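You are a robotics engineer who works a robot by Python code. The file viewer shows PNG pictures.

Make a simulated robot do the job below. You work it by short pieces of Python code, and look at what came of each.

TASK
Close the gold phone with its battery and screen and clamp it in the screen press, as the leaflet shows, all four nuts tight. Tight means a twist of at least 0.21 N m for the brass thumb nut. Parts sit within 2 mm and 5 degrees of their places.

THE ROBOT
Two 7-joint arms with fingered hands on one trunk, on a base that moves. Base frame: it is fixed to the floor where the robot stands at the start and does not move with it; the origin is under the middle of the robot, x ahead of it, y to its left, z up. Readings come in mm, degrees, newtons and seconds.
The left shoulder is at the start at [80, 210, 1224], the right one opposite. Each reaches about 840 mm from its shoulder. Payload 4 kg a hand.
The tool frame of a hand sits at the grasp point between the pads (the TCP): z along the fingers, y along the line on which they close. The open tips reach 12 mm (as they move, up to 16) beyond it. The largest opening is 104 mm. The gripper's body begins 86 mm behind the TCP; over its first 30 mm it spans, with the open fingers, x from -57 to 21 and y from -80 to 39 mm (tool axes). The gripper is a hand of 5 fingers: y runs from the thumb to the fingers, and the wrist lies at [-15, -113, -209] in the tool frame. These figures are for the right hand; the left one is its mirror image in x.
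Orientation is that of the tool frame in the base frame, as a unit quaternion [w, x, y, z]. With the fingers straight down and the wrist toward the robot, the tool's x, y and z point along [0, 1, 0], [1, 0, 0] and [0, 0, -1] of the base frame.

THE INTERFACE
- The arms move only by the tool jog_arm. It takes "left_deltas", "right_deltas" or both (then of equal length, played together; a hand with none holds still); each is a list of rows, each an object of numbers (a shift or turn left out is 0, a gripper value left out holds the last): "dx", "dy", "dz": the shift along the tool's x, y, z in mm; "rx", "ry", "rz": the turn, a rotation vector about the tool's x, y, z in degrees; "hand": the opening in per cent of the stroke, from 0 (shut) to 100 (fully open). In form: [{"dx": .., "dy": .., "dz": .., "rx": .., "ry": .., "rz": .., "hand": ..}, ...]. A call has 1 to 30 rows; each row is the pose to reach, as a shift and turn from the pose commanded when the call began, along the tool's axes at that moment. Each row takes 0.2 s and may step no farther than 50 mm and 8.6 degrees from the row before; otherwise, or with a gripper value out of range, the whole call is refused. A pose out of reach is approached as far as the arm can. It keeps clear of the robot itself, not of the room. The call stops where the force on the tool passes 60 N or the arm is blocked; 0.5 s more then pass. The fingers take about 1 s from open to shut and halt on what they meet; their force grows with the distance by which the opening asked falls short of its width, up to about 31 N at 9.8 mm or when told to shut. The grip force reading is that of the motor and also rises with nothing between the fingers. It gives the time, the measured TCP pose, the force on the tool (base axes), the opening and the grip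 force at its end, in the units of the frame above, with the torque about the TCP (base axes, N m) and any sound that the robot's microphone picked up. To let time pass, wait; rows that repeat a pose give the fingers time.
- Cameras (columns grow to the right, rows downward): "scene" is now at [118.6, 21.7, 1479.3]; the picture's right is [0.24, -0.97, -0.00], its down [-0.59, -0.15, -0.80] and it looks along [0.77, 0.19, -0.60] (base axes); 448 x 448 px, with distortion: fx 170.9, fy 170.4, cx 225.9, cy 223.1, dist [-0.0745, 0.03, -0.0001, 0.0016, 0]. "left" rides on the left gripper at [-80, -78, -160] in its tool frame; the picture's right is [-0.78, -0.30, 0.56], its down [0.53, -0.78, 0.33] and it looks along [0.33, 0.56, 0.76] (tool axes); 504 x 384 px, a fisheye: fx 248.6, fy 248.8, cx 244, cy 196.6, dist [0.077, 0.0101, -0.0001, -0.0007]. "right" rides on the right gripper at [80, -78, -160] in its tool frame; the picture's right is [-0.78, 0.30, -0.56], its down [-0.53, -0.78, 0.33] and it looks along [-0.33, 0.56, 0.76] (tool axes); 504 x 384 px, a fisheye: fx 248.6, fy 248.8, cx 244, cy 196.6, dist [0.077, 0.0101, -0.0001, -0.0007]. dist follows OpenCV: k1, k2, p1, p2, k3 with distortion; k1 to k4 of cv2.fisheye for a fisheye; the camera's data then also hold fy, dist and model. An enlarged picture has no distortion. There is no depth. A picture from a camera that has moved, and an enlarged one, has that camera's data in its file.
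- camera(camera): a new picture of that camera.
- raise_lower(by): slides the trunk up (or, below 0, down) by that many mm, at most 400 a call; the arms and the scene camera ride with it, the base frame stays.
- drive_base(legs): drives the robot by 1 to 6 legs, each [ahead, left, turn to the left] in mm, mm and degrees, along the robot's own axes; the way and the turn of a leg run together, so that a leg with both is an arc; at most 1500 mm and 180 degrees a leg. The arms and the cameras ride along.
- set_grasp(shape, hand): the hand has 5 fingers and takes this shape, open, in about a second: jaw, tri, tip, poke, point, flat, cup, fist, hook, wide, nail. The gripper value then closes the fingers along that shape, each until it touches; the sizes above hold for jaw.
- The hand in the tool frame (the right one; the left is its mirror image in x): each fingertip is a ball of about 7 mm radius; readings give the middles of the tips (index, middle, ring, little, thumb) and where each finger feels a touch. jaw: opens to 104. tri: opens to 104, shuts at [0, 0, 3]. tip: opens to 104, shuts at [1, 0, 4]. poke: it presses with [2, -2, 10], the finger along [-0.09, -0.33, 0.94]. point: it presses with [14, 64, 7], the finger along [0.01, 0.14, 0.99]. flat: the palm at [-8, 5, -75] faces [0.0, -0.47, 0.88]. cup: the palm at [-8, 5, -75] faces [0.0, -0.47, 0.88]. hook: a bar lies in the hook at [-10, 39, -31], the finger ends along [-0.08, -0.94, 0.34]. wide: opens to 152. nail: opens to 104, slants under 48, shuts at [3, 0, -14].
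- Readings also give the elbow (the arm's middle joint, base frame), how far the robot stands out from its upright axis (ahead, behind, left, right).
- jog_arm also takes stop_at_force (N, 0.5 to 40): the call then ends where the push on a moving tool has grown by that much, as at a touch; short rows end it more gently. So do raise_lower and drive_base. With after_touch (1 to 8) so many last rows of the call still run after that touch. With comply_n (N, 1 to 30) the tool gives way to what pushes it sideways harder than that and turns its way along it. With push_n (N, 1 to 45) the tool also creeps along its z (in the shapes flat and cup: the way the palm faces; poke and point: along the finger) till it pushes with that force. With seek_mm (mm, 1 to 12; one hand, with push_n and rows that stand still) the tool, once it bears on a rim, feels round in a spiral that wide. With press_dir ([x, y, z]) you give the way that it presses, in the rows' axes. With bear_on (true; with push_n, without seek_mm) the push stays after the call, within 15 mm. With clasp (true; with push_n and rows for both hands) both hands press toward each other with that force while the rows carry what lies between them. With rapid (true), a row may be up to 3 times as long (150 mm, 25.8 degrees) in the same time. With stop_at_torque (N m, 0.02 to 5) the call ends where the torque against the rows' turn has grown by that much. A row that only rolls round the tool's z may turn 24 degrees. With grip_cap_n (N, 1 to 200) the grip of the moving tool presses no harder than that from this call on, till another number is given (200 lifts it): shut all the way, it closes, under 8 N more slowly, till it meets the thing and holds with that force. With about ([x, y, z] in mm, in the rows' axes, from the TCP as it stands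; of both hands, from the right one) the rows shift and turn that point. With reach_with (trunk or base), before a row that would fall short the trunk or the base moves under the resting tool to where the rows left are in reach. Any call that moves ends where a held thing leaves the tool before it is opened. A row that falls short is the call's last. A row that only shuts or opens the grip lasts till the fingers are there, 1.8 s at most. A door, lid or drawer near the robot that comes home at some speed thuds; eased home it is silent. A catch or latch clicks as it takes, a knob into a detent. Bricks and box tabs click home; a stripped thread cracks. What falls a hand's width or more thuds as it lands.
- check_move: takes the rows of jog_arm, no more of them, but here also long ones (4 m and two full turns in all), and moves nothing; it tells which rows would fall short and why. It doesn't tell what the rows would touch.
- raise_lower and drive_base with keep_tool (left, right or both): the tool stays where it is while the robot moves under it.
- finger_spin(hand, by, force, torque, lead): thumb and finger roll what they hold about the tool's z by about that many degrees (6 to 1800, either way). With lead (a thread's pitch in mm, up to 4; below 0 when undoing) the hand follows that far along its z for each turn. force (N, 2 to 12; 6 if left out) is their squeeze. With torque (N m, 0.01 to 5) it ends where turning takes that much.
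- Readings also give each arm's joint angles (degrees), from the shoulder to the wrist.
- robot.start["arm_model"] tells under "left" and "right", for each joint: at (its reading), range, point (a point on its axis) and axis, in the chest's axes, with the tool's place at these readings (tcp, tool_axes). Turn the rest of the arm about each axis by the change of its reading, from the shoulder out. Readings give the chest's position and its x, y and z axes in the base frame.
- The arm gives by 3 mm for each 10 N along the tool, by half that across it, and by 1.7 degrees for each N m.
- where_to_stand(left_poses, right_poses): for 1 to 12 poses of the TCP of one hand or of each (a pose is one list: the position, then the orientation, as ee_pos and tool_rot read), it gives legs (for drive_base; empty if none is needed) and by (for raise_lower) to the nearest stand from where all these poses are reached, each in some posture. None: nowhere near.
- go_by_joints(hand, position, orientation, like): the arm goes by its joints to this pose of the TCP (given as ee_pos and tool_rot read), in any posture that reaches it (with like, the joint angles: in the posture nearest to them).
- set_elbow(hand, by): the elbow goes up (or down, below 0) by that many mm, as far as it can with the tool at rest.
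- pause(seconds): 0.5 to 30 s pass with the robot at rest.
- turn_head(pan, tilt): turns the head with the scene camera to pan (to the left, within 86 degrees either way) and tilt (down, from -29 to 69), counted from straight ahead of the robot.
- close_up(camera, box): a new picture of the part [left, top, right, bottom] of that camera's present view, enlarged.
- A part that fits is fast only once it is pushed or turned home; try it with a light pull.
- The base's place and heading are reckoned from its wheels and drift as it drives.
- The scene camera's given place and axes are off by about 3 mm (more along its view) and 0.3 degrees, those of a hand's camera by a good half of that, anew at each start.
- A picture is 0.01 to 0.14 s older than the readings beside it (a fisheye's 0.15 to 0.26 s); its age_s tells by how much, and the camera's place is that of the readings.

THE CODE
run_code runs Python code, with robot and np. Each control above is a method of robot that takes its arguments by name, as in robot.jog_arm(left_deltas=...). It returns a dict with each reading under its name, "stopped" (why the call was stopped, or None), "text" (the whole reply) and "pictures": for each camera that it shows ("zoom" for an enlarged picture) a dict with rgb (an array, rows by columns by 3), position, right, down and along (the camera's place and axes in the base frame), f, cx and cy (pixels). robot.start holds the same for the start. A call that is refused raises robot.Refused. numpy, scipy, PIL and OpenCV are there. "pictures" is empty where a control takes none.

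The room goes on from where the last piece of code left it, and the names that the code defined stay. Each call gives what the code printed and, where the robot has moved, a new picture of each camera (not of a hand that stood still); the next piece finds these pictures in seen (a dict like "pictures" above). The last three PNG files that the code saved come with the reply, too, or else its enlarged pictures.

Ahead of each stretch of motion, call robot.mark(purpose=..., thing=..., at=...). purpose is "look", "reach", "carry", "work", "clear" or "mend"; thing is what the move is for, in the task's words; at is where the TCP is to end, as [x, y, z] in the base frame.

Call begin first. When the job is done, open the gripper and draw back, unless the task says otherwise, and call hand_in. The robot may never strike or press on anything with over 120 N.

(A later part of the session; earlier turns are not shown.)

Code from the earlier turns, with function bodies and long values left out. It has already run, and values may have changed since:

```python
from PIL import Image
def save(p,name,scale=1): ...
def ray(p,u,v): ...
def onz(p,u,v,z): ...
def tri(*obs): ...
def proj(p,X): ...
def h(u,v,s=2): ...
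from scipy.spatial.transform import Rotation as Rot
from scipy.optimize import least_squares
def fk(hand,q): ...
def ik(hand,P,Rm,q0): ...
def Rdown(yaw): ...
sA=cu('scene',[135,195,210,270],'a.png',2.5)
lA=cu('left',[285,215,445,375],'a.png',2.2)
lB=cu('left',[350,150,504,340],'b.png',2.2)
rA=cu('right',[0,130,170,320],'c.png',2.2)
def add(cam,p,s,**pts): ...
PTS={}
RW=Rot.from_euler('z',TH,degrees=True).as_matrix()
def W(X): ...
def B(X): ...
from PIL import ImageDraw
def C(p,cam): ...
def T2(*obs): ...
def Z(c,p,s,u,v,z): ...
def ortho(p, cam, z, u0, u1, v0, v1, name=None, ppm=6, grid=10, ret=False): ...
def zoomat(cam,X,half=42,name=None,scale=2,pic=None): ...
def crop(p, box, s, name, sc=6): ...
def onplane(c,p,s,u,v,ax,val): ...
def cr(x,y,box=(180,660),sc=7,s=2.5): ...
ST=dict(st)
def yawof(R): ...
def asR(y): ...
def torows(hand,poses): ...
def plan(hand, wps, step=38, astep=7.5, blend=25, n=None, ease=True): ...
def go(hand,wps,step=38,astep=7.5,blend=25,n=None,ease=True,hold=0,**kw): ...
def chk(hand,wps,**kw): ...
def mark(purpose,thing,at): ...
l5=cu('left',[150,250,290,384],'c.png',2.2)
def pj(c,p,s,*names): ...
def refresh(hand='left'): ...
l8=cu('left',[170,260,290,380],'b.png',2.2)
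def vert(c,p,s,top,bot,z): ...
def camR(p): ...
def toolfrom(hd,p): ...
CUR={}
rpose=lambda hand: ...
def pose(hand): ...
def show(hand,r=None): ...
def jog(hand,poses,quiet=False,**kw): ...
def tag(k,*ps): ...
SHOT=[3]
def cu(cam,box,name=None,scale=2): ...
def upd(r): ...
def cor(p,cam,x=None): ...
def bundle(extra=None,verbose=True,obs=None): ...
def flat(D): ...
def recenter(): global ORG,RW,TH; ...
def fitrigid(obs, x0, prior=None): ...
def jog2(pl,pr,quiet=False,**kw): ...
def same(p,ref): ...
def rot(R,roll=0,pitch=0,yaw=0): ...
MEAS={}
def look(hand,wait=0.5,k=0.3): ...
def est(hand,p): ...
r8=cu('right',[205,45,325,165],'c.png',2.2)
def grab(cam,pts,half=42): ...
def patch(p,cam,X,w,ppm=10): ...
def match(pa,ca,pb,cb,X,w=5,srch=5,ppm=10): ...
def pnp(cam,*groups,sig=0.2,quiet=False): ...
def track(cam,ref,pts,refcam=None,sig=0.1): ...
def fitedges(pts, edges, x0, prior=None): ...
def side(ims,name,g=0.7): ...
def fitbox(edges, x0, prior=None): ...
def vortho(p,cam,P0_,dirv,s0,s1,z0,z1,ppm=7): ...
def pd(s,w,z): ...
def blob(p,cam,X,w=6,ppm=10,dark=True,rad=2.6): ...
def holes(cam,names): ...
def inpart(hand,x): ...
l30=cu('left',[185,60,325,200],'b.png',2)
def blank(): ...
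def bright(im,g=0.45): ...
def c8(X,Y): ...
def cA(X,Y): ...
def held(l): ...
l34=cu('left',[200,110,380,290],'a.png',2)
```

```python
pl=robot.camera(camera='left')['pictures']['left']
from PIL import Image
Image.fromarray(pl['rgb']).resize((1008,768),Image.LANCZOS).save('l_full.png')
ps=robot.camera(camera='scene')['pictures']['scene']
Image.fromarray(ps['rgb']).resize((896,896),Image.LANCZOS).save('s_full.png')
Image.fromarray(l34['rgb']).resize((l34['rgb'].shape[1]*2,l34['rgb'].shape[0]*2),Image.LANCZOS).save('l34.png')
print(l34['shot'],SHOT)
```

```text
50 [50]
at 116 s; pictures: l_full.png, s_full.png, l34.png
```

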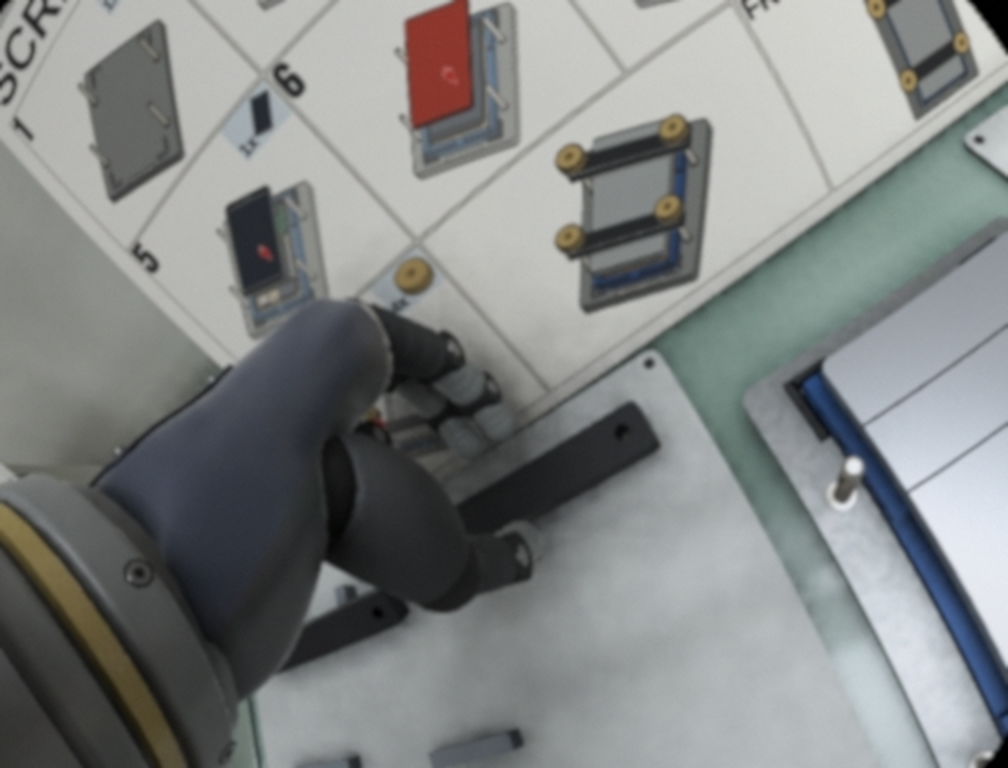

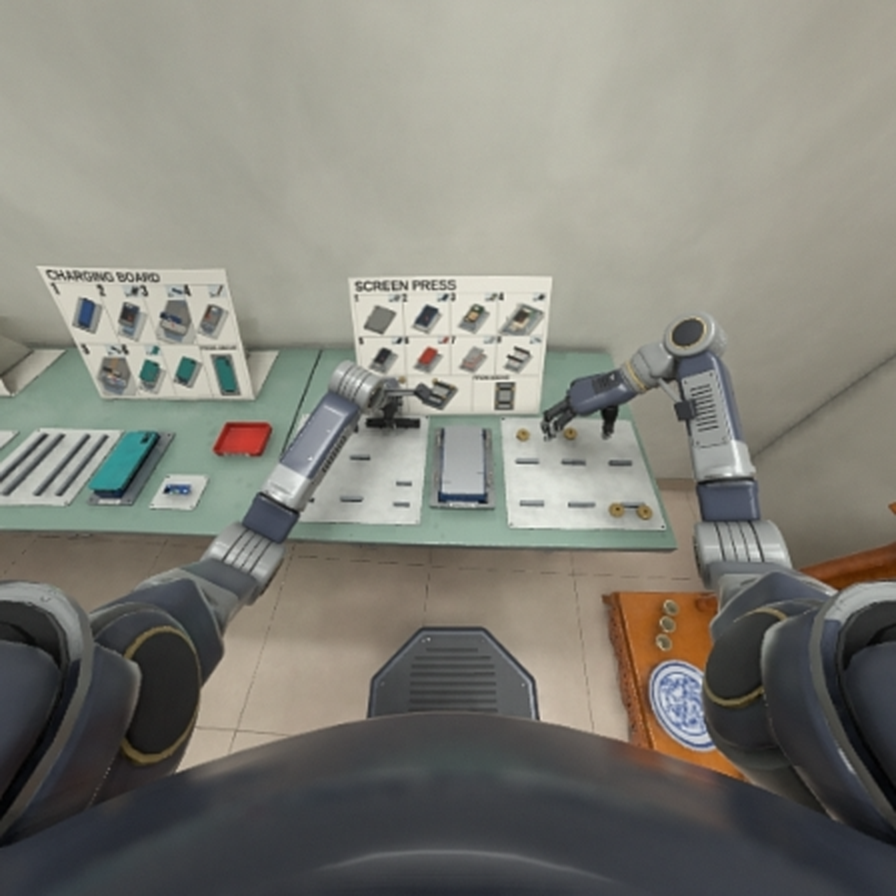

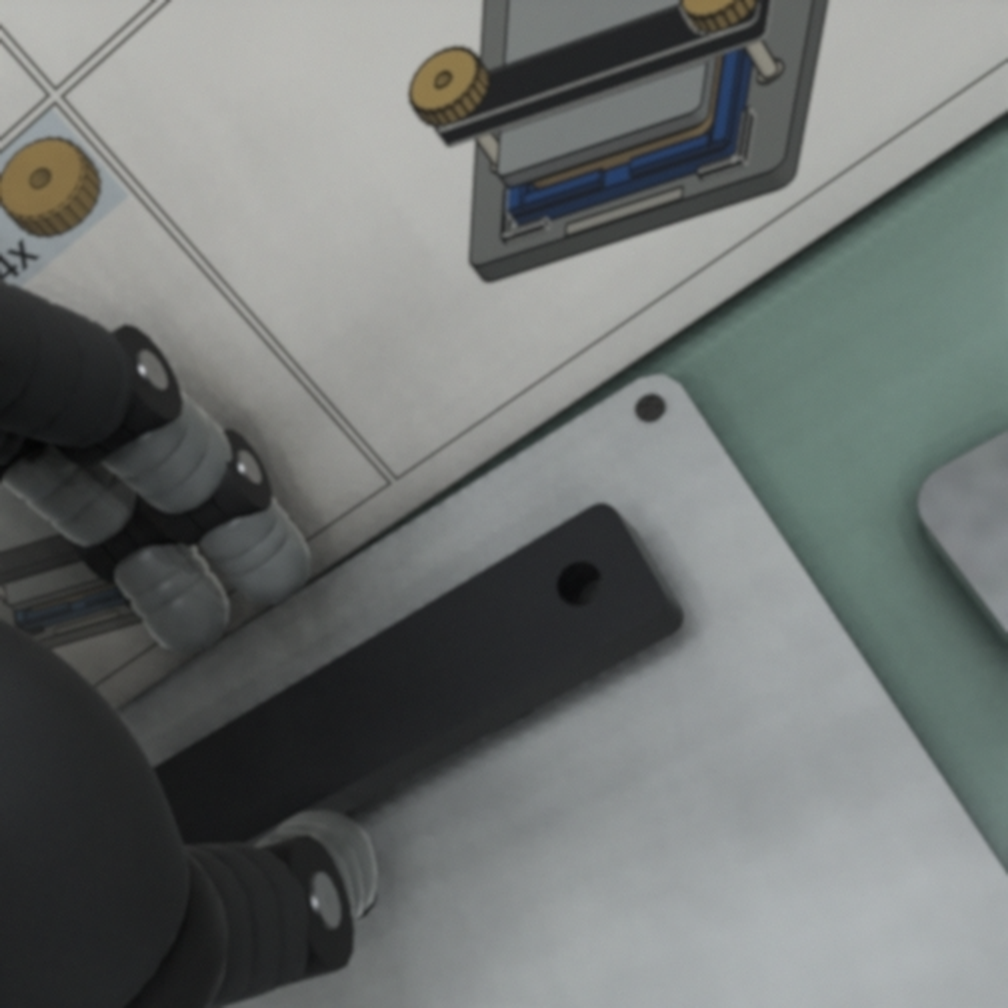

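```python
la=zoomat('left',W(PTS['tBL'])-[0,0,22],half=42,name='la.png')
lb=zoomat('left',W(PTS['bFL']),half=42,name='lb.png')
lc=zoomat('left',[88.3,251.8,839.4],half=42,name='lc.png')
print(la['rgb'].shape)
for n,p in (('tBL',la),('bBL',la),('bFL',lb)):
    print(n,proj(cor(p,'left'),PTS[n])[0]*2)
print(proj(cor(l34,'left'),PTS['LBR'])[0]*2)
```

```text
(504, 504, 3)
tBL [470.85 401.46]
bBL [408.92 518.25]
bFL [729.37 469.28]
[653.59 406.18]
at 116 s; pictures: la.png, lb.png, lc.png
```

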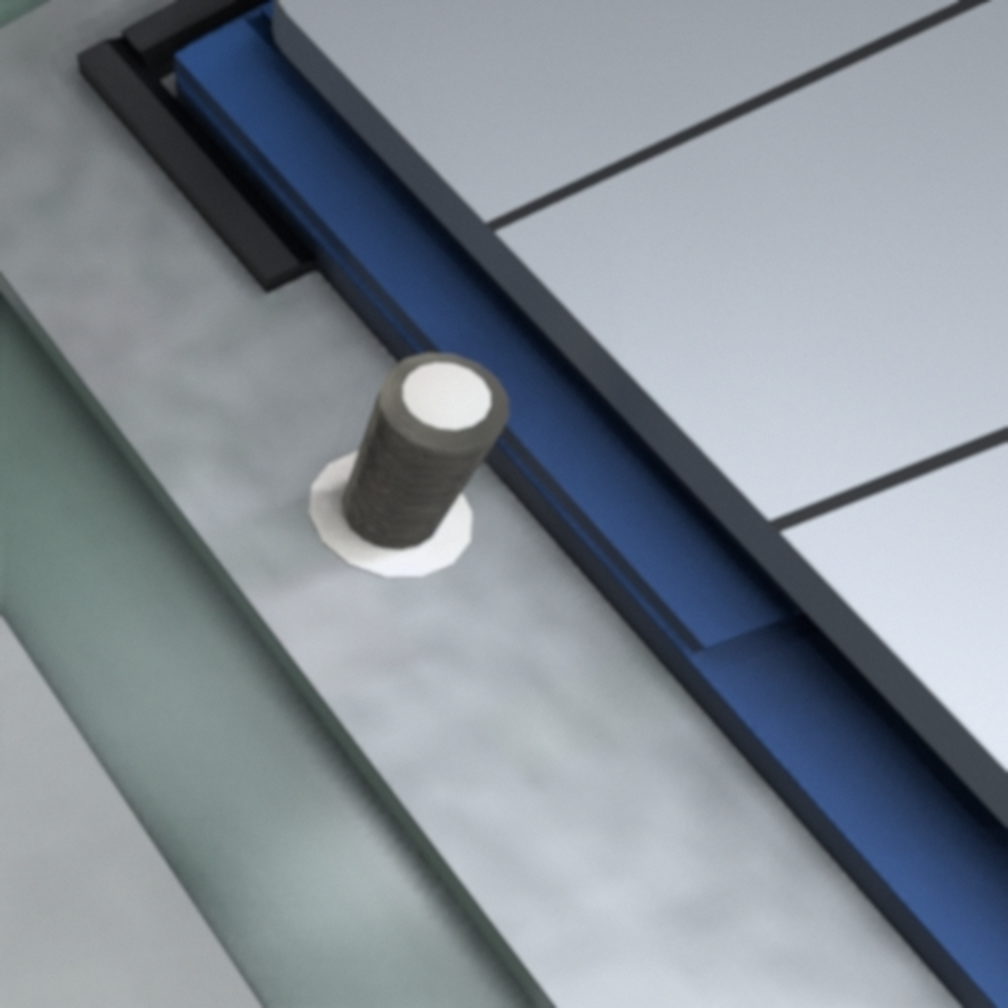

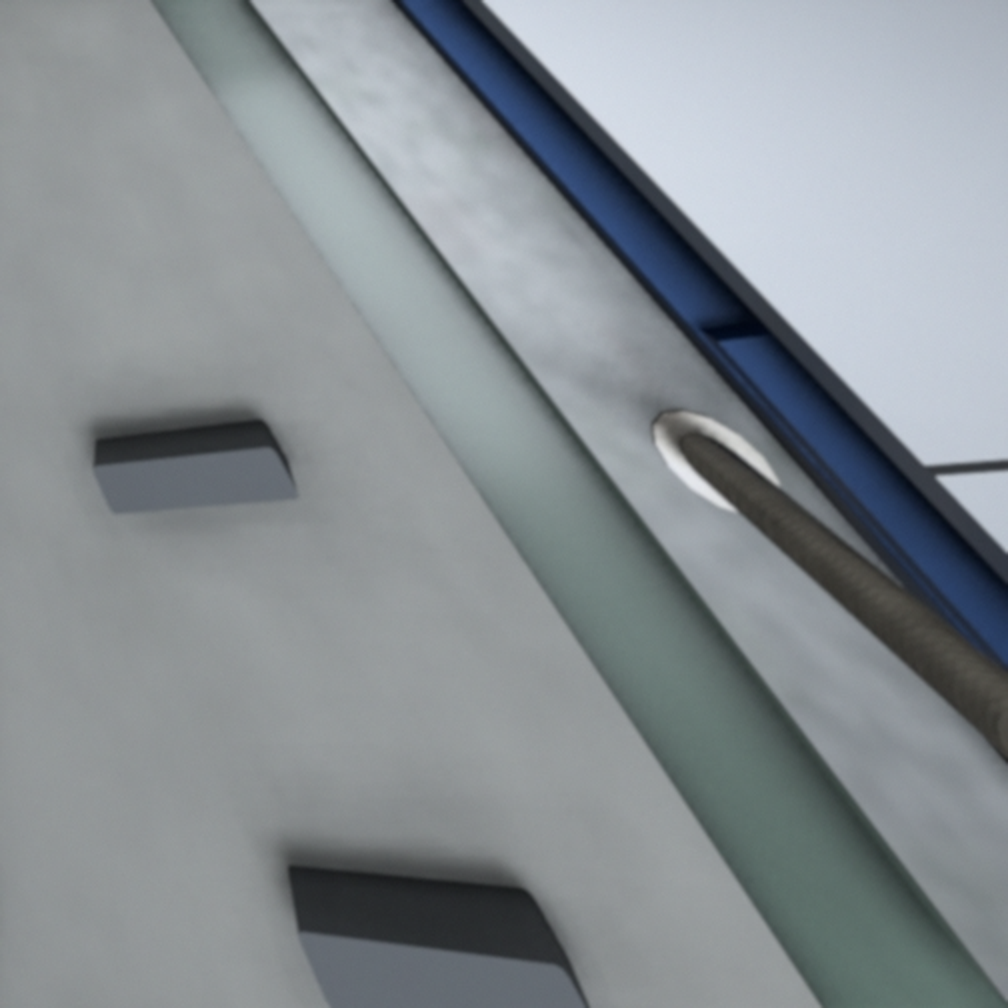

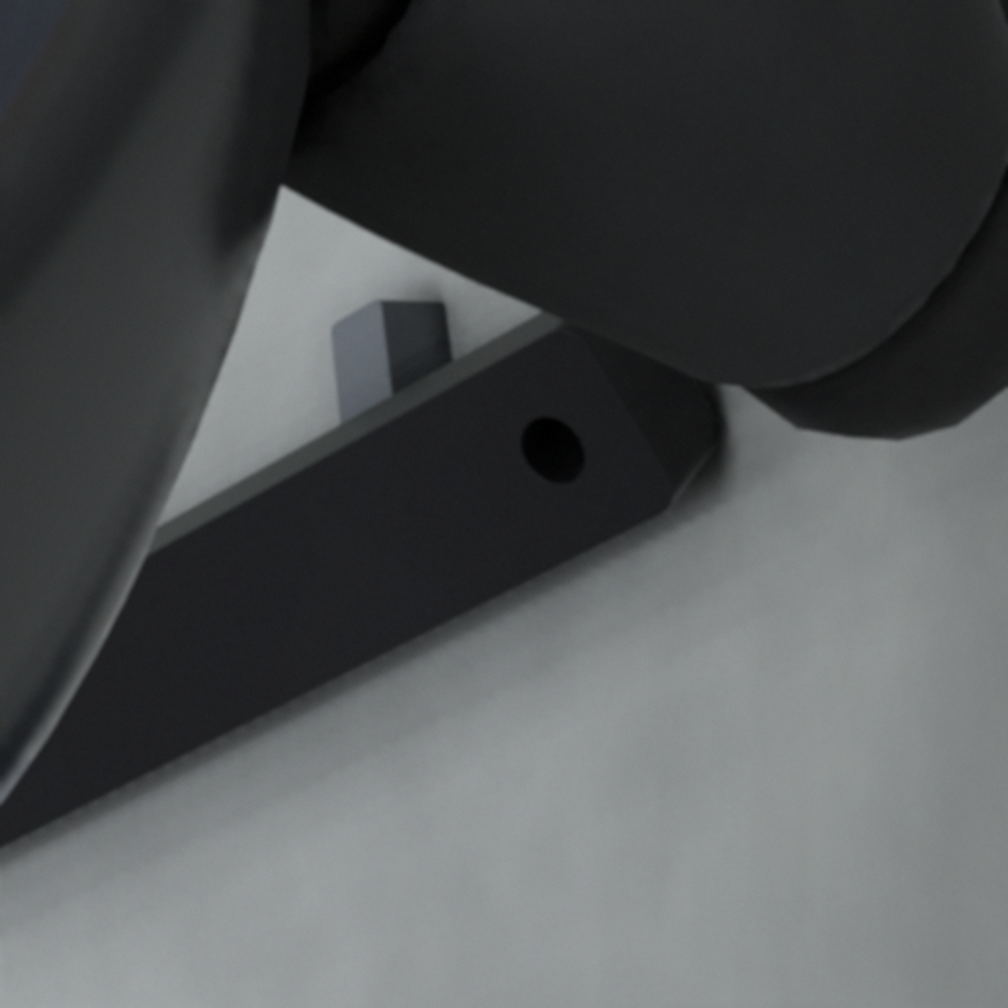

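```python
same(la,l34) if False else None
pnp('left',(l34,2,{'LBR':(650,408)}),(la,2,{'tBL':(447,396),'bBL':(391,512)}),(lb,2,{'bFL':(716,461)}))
est('left',l34)
print(np.degrees(MEAS['left'][1][:2,2]))
print('b1R',Z('left',l34,2,579,583,844.2))
print('b2R',Z('left',lc,2,553,450,839.4))
print(ST['left_fingertips'])
blank()
```

```text
left pnp [ 0.44  0.14 -1.06  0.03 -0.    0.01] res [0.22 0.11 0.21 0.09]
left est [106.28 158.16 856.81] yaw 0.14 aim [105.95 161.3  858.  ]
[-0.17 -0.13]
b1R [105.58 108.31 844.2 ]
b2R [ 87.92 250.9  839.4 ]
[[-8.9, 25.5, 4.0], [9.4, 24.9, 4.1], [24.5, -6.9, -56.2], [35.7, -7.6, -62.3], [-0.1, -26.1, 3.6]]
at 116 s; pictures: z.png
```

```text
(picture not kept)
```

```python
CUR['left']=MEAS['left']
QL={'LBR':W(PTS['LBR']),'tBL':W(PTS['tBL']),'bBL':W(PTS['bBL']),'b1R':np.array([105.58,108.31,844.2])}
refL=grab('left',QL)
for p in refL.values(): p['shot']=l34['shot']
mark('reach','first black bar',[105.7,161.3,844])
r=go('left',[([105.7,161.2,844],Rdown(0.15),30)],n=3,hold=1,stop_at_force=6)
track('left',refL,QL)
blank()
```

```text
left read [106.18 162.02 843.4 ] yaw 0.13 [ 0.06 -0.1 ] gap 29.3 grip 0.1 F [ 0.55 -0.25 -0.7 ] T [ 0.02  0.01 -0.05] t 117.3
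   left_fingertips: [[-9.5, 23.5, 3.8], [9.1, 22.2, 4.1], [24.5, -6.9, -56.2], [35.7, -7.6, -62.3], [-0.2, -23.1, 3.3]]
[('LBR', 1.0), ('tBL', 0.94), ('bBL', 0.99), ('b1R', 0.98)]
left pnp [ 1.61 -0.23 -1.77  0.02  0.06  0.05] res [0.11 0.03 0.12 0.11]
left est [104.74 161.83 844.4 ] yaw 0.17 aim [105.7 161.2 844. ]
at 117 s; pictures: scene, left, z.png
```

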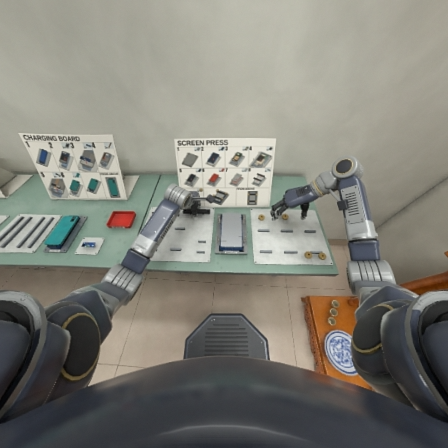

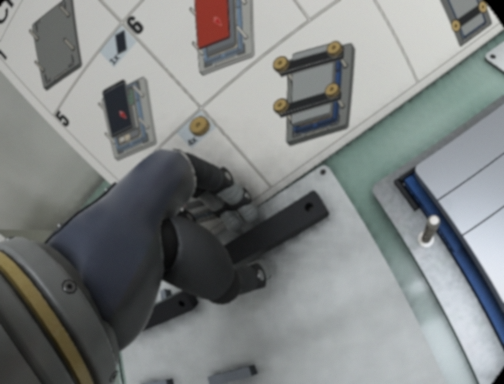

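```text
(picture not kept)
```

```python
CUR['left']=MEAS['left']
r=jog('left',[(CUR['left'][0]+[0.3,0,-0.4],CUR['left'][1],0)]*3,grip_cap_n=15)
lg=track('left',refL,{k:v for k,v in QL.items()})
blank()
```

```text
left read [105.7  163.88 844.2 ] yaw 0.19 [ 0.06 -0.1 ] gap 13.3 grip 15.2 F [-0.52  0.78  0.5 ] T [-0.01 -0.02  0.01] t 118.8
   left_mean force: [-0.03, -0.04, 0.4]
   left_fingertips: [[-9.9, 13.4, 3.6], [7.2, 14.5, 4.9], [24.5, -7.0, -61.0], [36.8, -7.7, -67.1], [-0.1, -16.0, 3.4]]
   left_touch: [[-8.9, 7.6, 4.4], [9.8, 8.8, 3.6], -, -, [0.4, -11.1, 3.5]]
[('LBR', 1.0), ('tBL', 0.93), ('bBL', 0.99), ('b1R', 0.97)]
left pnp [ 0.14  0.91 -1.06 -0.02  0.01  0.04] res [0.01 0.06 0.13 2.75]
left est [105.09 162.37 842.62] yaw 0.17 aim [105.04 161.83 844.  ]
at 119 s; pictures: scene, left, z.png
```

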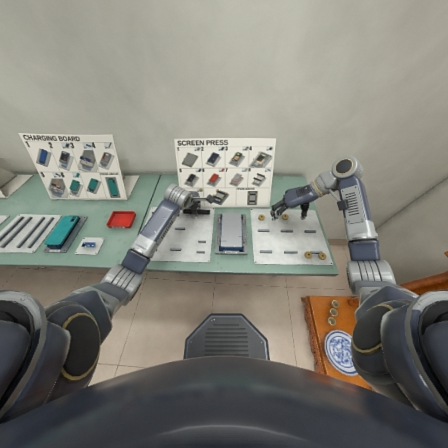

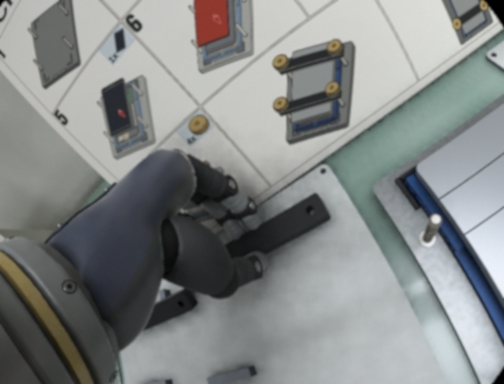

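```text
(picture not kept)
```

```python
l35=cu('left',[210,160,350,300],'l35.png'); 
same(l35,lg['LBR']) if False else None
```

```text
at 119 s; pictures: l35.png
```

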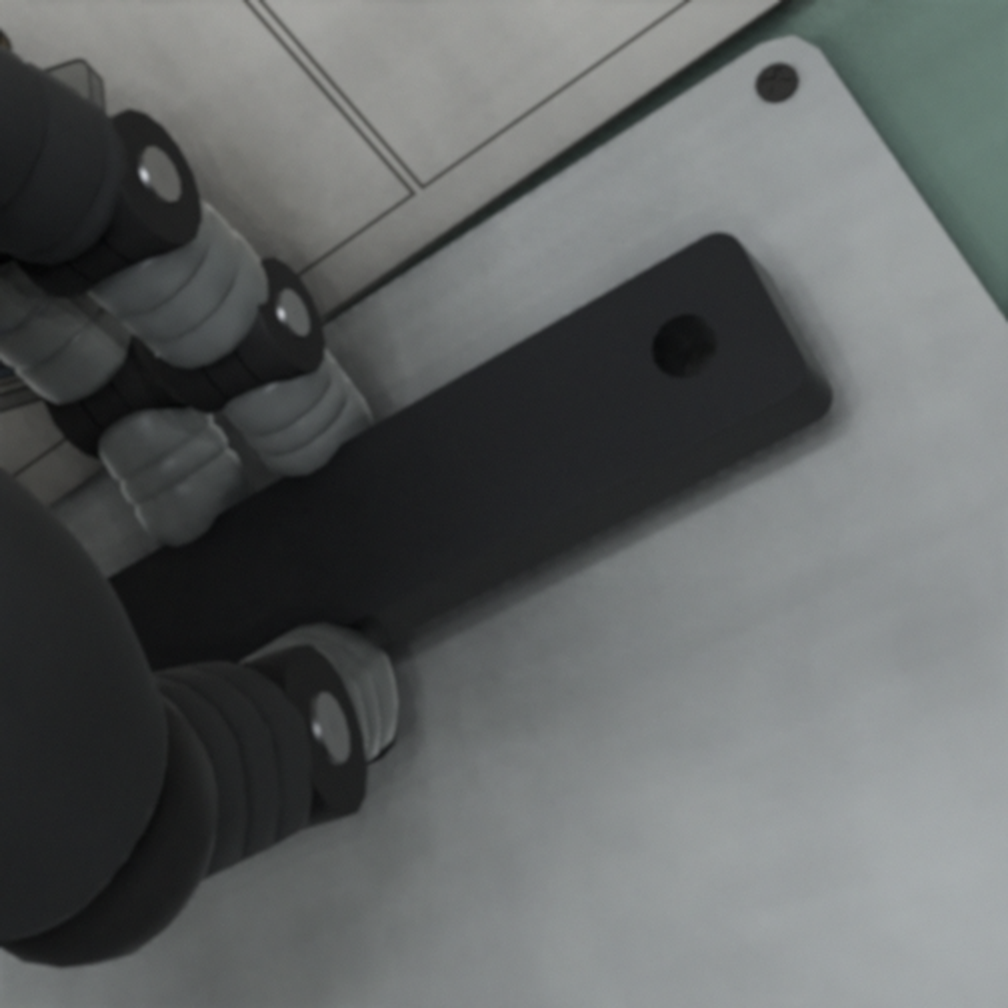

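```python
print(l35['shot'],lg['LBR']['shot'], l35['position']-lg['LBR']['position'])
print('LBR',Z('left',l35,2,777,82,825.3))
hR=Z('left',l35,2,685,346,844.2); print('hole',hR)
E=np.array([Z('left',l35,2,u,v,844.2) for u,v in[(110,578),(385,417),(550,324),(700,238)]]); print(E)
k=np.polyfit(E[:,1],E[:,0],1); print('yaw',-np.degrees(np.arctan(k[0])))
P,R=MEAS['left']; print('hole in tool',R.T@(hR-P))
```

```text
52 52 [0. 0. 0.]
LBR [134.6   87.27 825.3 ]
hole [102.53 108.63 844.2 ]
[[114.65 183.23 844.2 ]
 [113.73 142.1  844.2 ]
 [112.86 120.27 844.2 ]
 [112.28 101.85 844.2 ]]
yaw -1.6833129966550684
hole in tool [-53.74  -2.73  -1.44]
at 119 s; pictures: none, as the robot has not moved
```

```python
CUR['left']=(MEAS['left'][0]+[0,0,0.6],MEAS['left'][1])
mark('carry','first black bar',[48.6,0.8,875])
P0_=CUR['left'][0]
r=go('left',[(P0_+[-2,0,22],Rdown(0.3),None),([90,140,902],Rdown(1),None),([50,15,902],Rdown(2.3),None),([48.6,0.8,893],Rdown(2.3),None)],step=30,blend=22,hold=1)
p=look('left')
l36=cu('left',[190,130,390,330],'l36.png')
r20=cu('right',[175,25,335,185],'r20.png')
```

```text
left read [ 49.86   1.39 894.2 ] yaw 2.29 [-0.03  0.25] gap 13.7 grip 15.0 F [-0.52 -0.42 -1.2 ] T [-0.02  0.01 -0.04] t 121.2
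   left_fingertips: [[-9.7, 13.5, 4.3], [9.0, 13.3, 3.7], [24.6, -3.7, -65.9], [37.6, -4.8, -71.1], [-0.8, -16.3, 3.3]]
   left_touch: [[-9.1, 9.4, 3.4], [8.0, 8.5, 3.6], -, -, [-1.2, -10.6, 2.8]]
left cam [ 50.75   1.66 892.81] yaw 2.23 [-0.03  0.31] minus aim [ 2.15  0.86 -0.19]
at 121 s; pictures: scene, left, l36.png, r20.png
```

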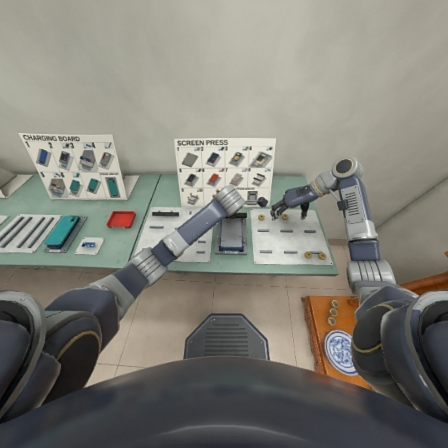

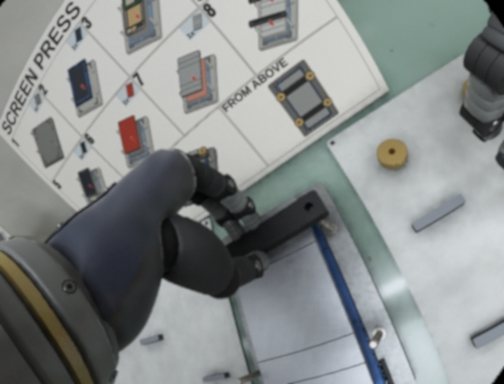

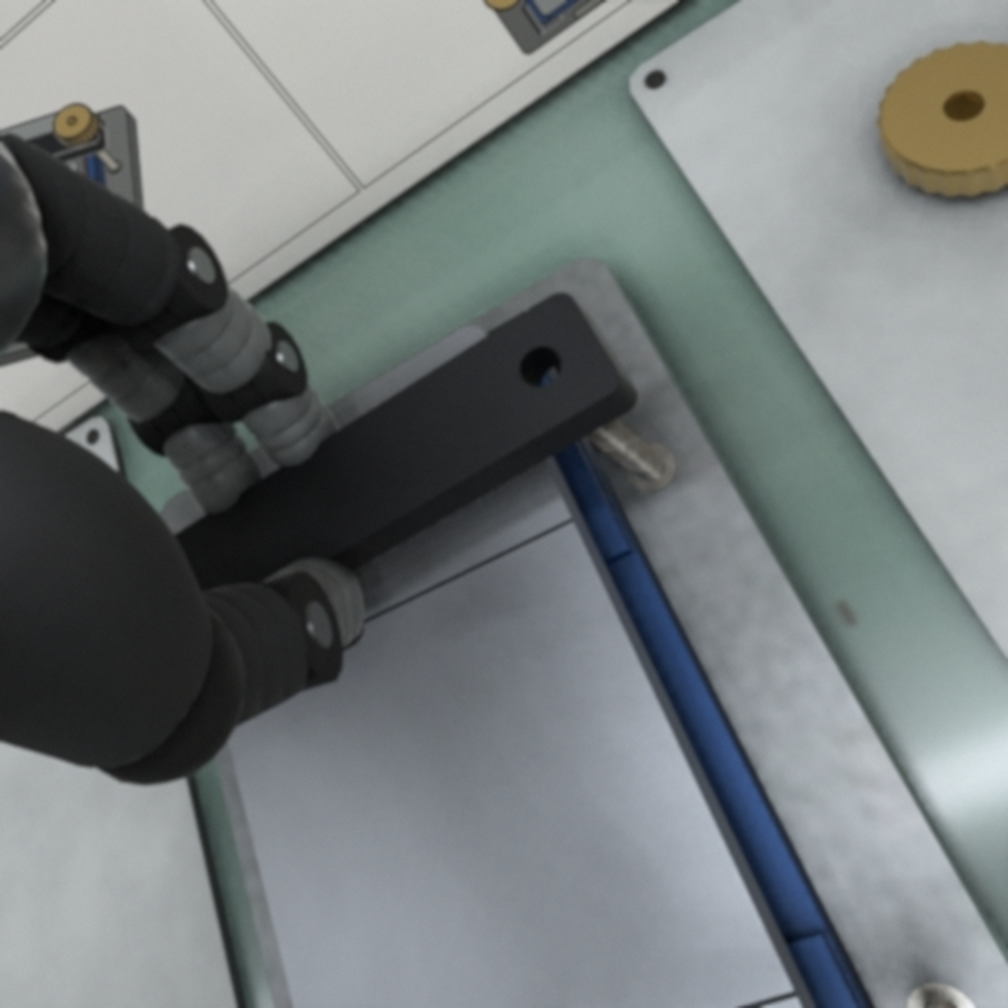

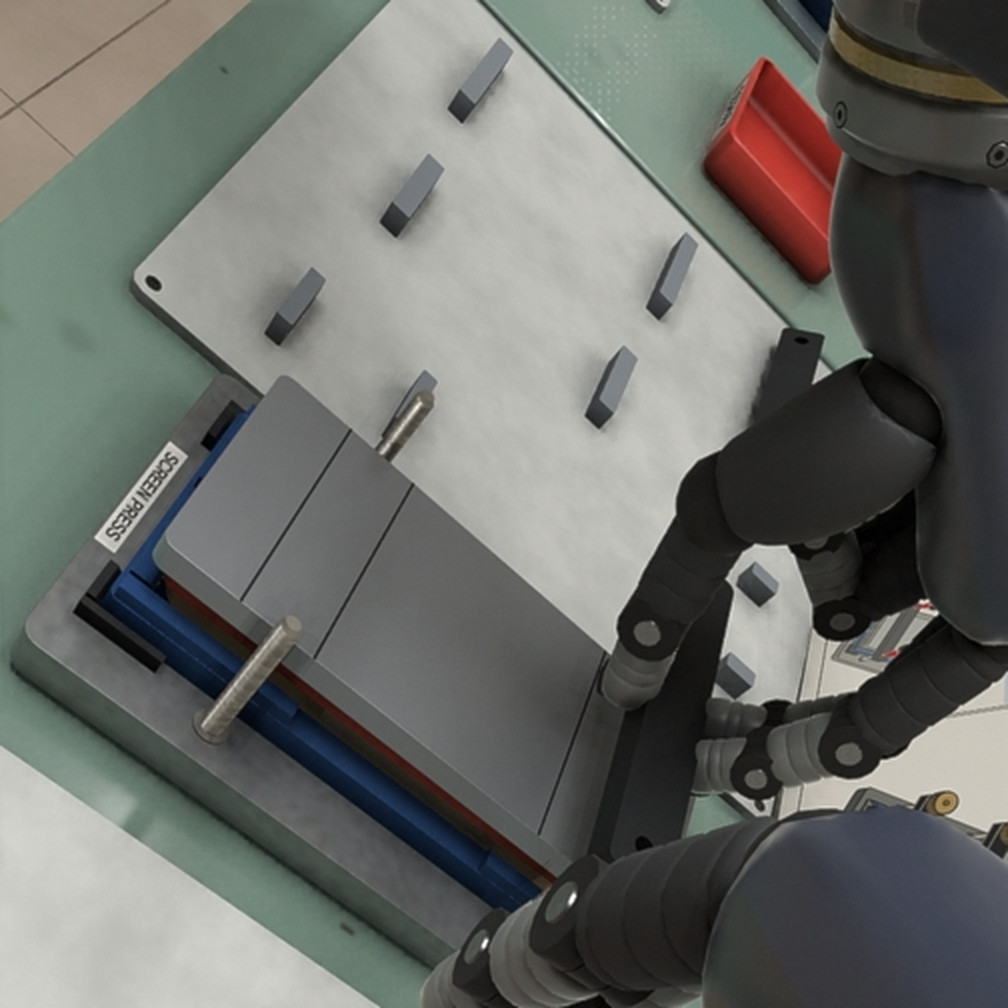

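```python
l37=cu('left',[270,175,354,259],'l37.png')
l38=zoomat('left',W(PTS['tFR'])-[0,0,20],name='l38.png')
r21=cu('right',[245,100,329,184],'r21.png')
```

```text
at 121 s; pictures: l37.png, l38.png, r21.png
```

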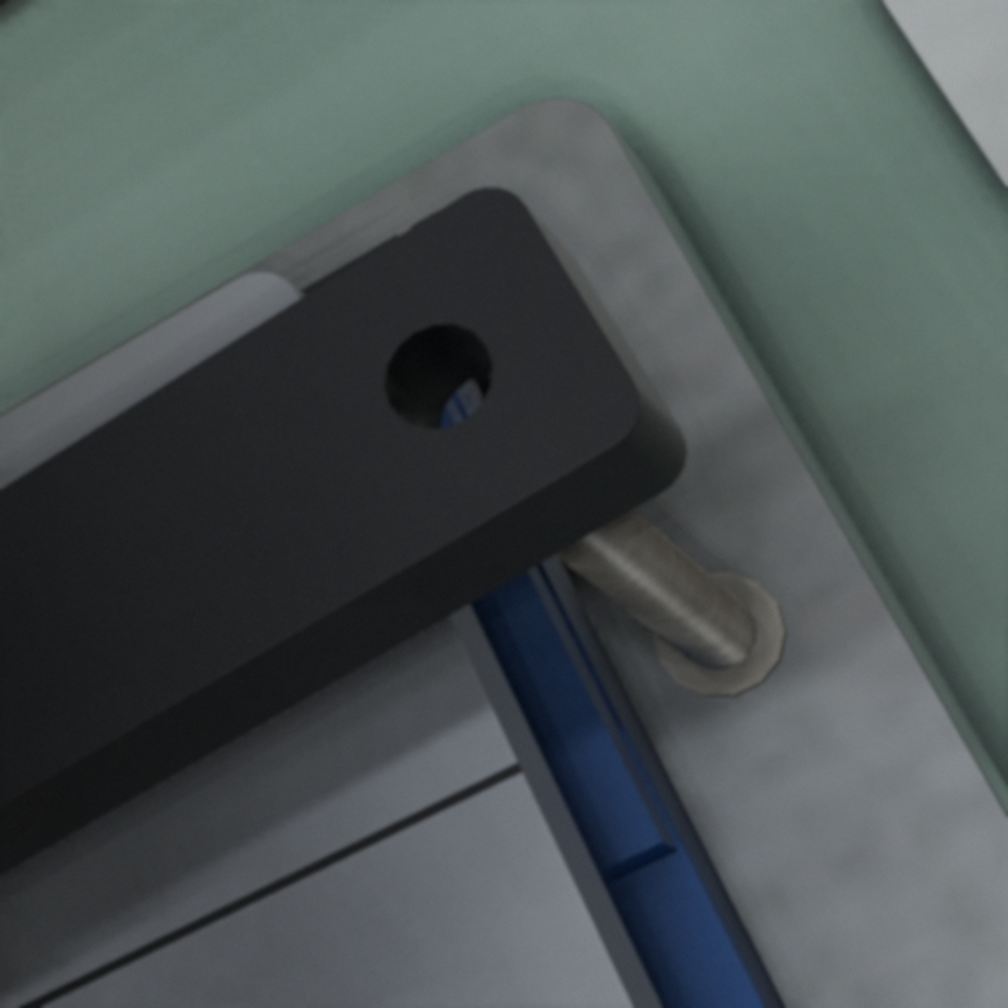

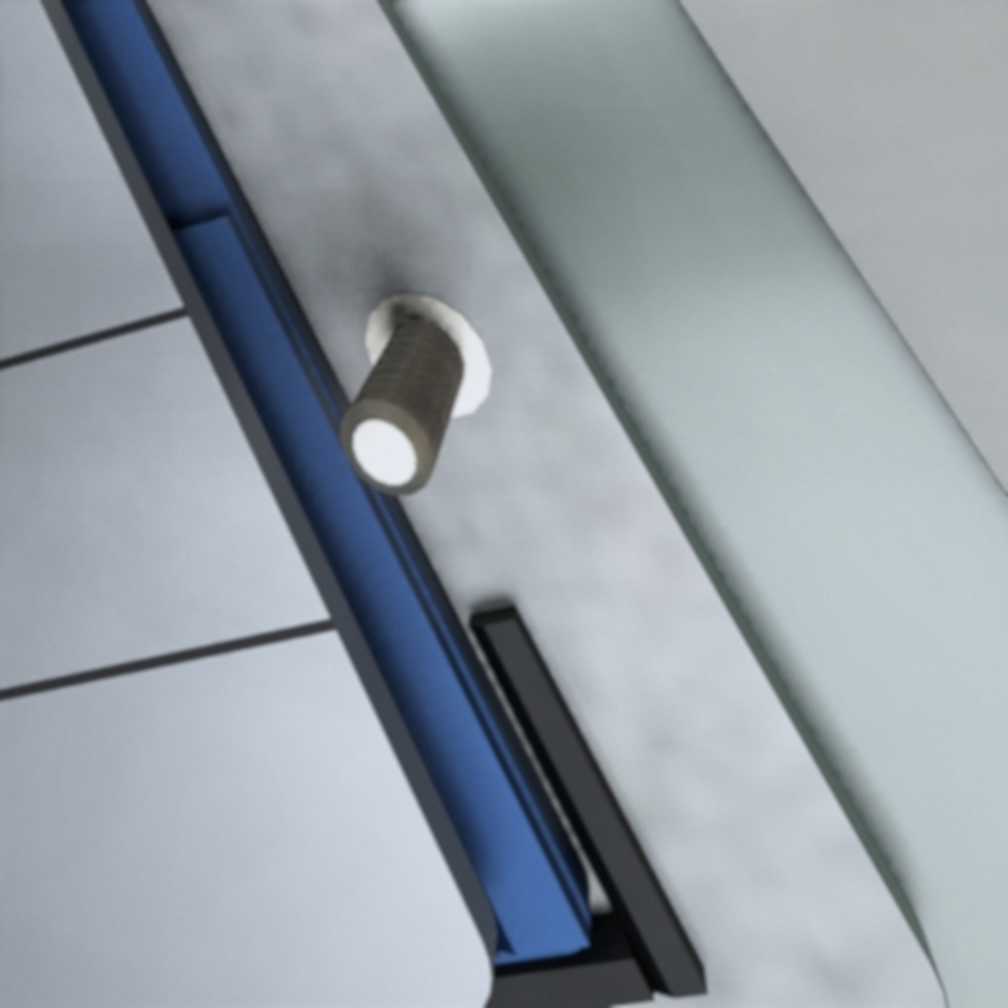

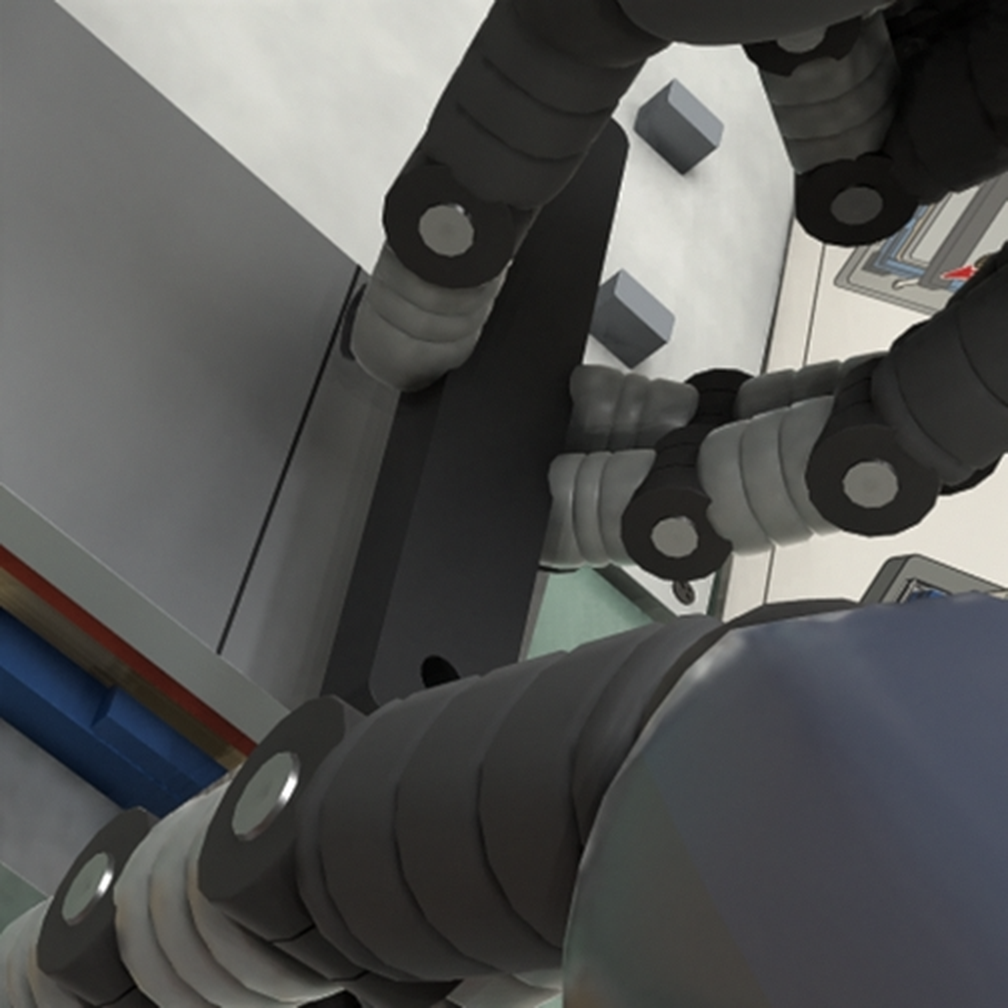

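```python
pnp('left',(l36,2,{'RBL':(655,78),'LBR':(93,436),'n1':(963,105),'sp1':(846,611)}),(l37,2,{'bBR':(723,634)}),(l38,2,{'tFR':(384,452),'bFR':(429,356)}))
est('left',l36)
pnp('right',(r20,2,{'LFR':(153,283),'tFL':(425,398),'tFR':(291,624),'bFR':(211,728),'lab1':(113,553),'lab2':(95,535),'lab3':(188,454),'lab4':(170,442),'gFR':(74,609),'sp1':(347,929)}),(r21,2,{'LBR':(683,592)}))
est('right',r20)
from scipy.ndimage import map_coordinates, gaussian_filter
def Rx(x): return Rot.from_euler('xyz',x[3:6],degrees=True).as_matrix()
def snap(cam,p,x,M,T,rng=5,sign=0):
    # M: model points, T: model tangents. returns rays through the strongest edge near each
    q=cor(p,cam); R=Rx(x); X=M@R.T+x[:3]; X2=(M+0.3*T)@R.T+x[:3]
    A=proj(q,B(X)); Bq=proj(q,B(X2)); t=Bq-A; t/=np.linalg.norm(t,axis=1)[:,None]; nn=np.c_[-t[:,1],t[:,0]]
    g=gaussian_filter(np.sqrt(p['rgb'].astype(float).mean(2)+2),0.8)*16 if sign==2 else gaussian_filter(p['rgb'].astype(float).mean(2),0.8)
    s=np.arange(-rng,rng+.01,0.25); out=[]
    for i in range(len(A)):
        pr=0
        for k in (-2,-1,0,1,2):
            Pp=A[i]+s[:,None]*nn[i]+k*t[i]*1.2; pr=pr+map_coordinates(g,[Pp[:,1],Pp[:,0]],order=1,mode='nearest')/5
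        d=np.abs(gaussian_filter(np.gradient(pr),2)); j=d[2:-2].argmax()+2
        den=d[j-1]-2*d[j]+d[j+1]; o=0.5*(d[j-1]-d[j+1])/den if den<0 else 0
        uv=A[i]+(s[j]+0.25*np.clip(o,-1,1))*nn[i]
        oo,dd=ray(q,*uv); out.append((W(oo),dd@RW,M[i],T[i],d[j]*4,uv))
    return out
def seg(p0,p1,n):
    p0=np.array(p0,float); p1=np.array(p1,float); M=np.linspace(p0,p1,n); T=np.tile((p1-p0)/np.linalg.norm(p1-p0),(n,1)); return M,T
def circ(c,rad,a0=0,a1=360,n=16):
    an=np.radians(np.linspace(a0,a1,n,endpoint=(a1-a0)<360)); M=np.array(c,float)+rad*np.c_[np.cos(an),np.sin(an),0*an]; return M,np.c_[-np.sin(an),np.cos(an),0*an]
def efit(groups,x0,prior=(5,5,5,3,3,3),rngs=(7,4,3),sig=0.1,quiet=False):
    x=np.array(x0,float); x0=x.copy()
    for rg in rngs:
        obs=[snap(c,p,x,*mt,rng=rg) for c,p,mt in groups]; al=[o for g in obs for o in g]
        O=np.array([o[0] for o in al]);D=np.array([o[1] for o in al]);M=np.array([o[2] for o in al]);T=np.array([o[3] for o in al])
        def e(x):
            R=Rx(x); n=np.cross(T@R.T,D); n/=np.linalg.norm(n,axis=1)[:,None]; return ((M@R.T+x[:3]-O)*n).sum(1)
        s=least_squares(lambda x:np.r_[e(x)/sig,(x-x0)/np.array(prior)],x,loss='soft_l1'); x=s.x
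    if not quiet:
        r_=e(x); i=0
        for g in obs: print('  grp mean %.2f sd %.2f str %.1f'%(r_[i:i+len(g)].mean(),r_[i:i+len(g)].std(),np.mean([o[4] for o in g]))); i+=len(g)
        print('fit',x,'sd',np.sqrt(np.diag(np.linalg.inv(s.jac.T@s.jac))))
    return x
def overlay(cam,p,x,segs,name=None,scale=2,g=0.6):
    I=Image.fromarray(np.uint8(255*(p['rgb']/255.)**g)).resize((p['rgb'].shape[1]*scale,p['rgb'].shape[0]*scale),Image.LANCZOS); d=ImageDraw.Draw(I)
    for M,T in segs:
        for u,v in (proj(cor(p,cam),B(M@Rx(x).T+x[:3]))+0.5)*scale-0.5: d.ellipse([u-1.5,v-1.5,u+1.5,v+1.5],fill=(255,0,0))
    if name: I.save(name)
    return I
# bar model: origin top centre, x across (u), y along (v)
xb=fitedges([('left',l37,2,(438,376),(0,-53,0))],
 [('left',l37,2,[(0,490),(150,395),(460,200)],0,10),('left',l37,2,[(100,805),(300,700),(560,550)],0,-10,-10),('left',l37,2,[(100,750),(350,605),(600,460)],0,-10),
  ('left',l36,2,[(180,535),(350,422)],0,10),('right',r21,2,[(625,165),(590,335),(540,560)],0,10),('right',r21,2,[(385,450),(325,680)],0,-10,-10),('right',r21,2,[(430,430),(375,660)],0,-10)],[50,1,894.5,0,0,0])
blank()
```

```text
left pnp [ 1.26  0.99 -1.55 -0.04 -0.02  0.01] res [0.15 0.15 0.13 0.33 0.14 0.38 0.22]
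left est [ 48.69   0.72 892.97] yaw 2.25 aim [ 48.6   0.8 893. ]
right pnp [ 0.44  1.48 -0.19 -0.04  0.04  0.02] res [0.05 0.28 0.59 0.49 0.18 0.8  0.44 0.19 0.66 0.02 0.06]
right est [   9.42 -213.95  936.49] yaw 89.73 aim [  10. -210.  935.]
pose [ 47.94  -0.2  894.91   0.2   -0.52   2.96] res [ 0.08 -0.23 -0.28 -0.45  0.76  0.11  0.03  0.06 -0.1  -0.24 -0.76 -0.1   0.11  0.25 -0.02  0.26  0.34 -0.01  0.34]
at 121 s; pictures: z.png
```

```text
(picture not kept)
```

```python
l39=cu('left',[215,200,299,284])
G=[('left',l37,circ([0,-53,0],3.3)),('left',l37,seg([10,-36,0],[10,-25,0],6)),('left',l37,seg([10,-58,0],[10,-54,0],3)),('left',l37,seg([-10,-56,-10],[-10,-22,-10],12)),('left',l37,seg([-10,-56,0],[-10,-22,0],12)),('left',l37,seg([-6,-62,0],[6,-62,0],6)),
 ('left',l39,seg([10,-30,0],[10,-20,0],6)),('left',l39,seg([-10,-30,-10],[-10,-14,-10],6)),
 ('right',r21,seg([10,10,0],[10,55,0],14)),('right',r21,seg([-10,-56,-10],[-10,-12,-10],12)),('right',r21,seg([-10,-56,0],[-10,-12,0],12))]
xb=efit(G,xb)
I1=overlay('left',l37,xb,[g[2] for g in G if g[1] is l37],'o1.png'); I2=overlay('right',r21,xb,[g[2] for g in G if g[1] is r21],'o2.png');overlay('left',l39,xb,[g[2] for g in G if g[0]=='left'],'o3.png')
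```

```text
grp mean 0.09 sd 0.05 str 6.3
  grp mean -0.22 sd 0.01 str 14.8
  grp mean -0.09 sd 0.08 str 14.9
  grp mean 0.06 sd 0.04 str 4.2
  grp mean -0.03 sd 0.03 str 3.9
  grp mean 0.09 sd 0.29 str 0.2
  grp mean -0.21 sd 0.00 str 17.0
  grp mean 0.02 sd 0.02 str 6.4
  grp mean -0.05 sd 0.19 str 43.0
  grp mean 0.11 sd 0.01 str 10.3
  grp mean 0.03 sd 0.03 str 3.5
fit [ 48.64  -0.27 894.14  -1.22   0.7    1.92] sd [0.15 0.08 0.22 0.37 0.21 0.24]
at 121 s; pictures: o1.png, o2.png, o3.png
```

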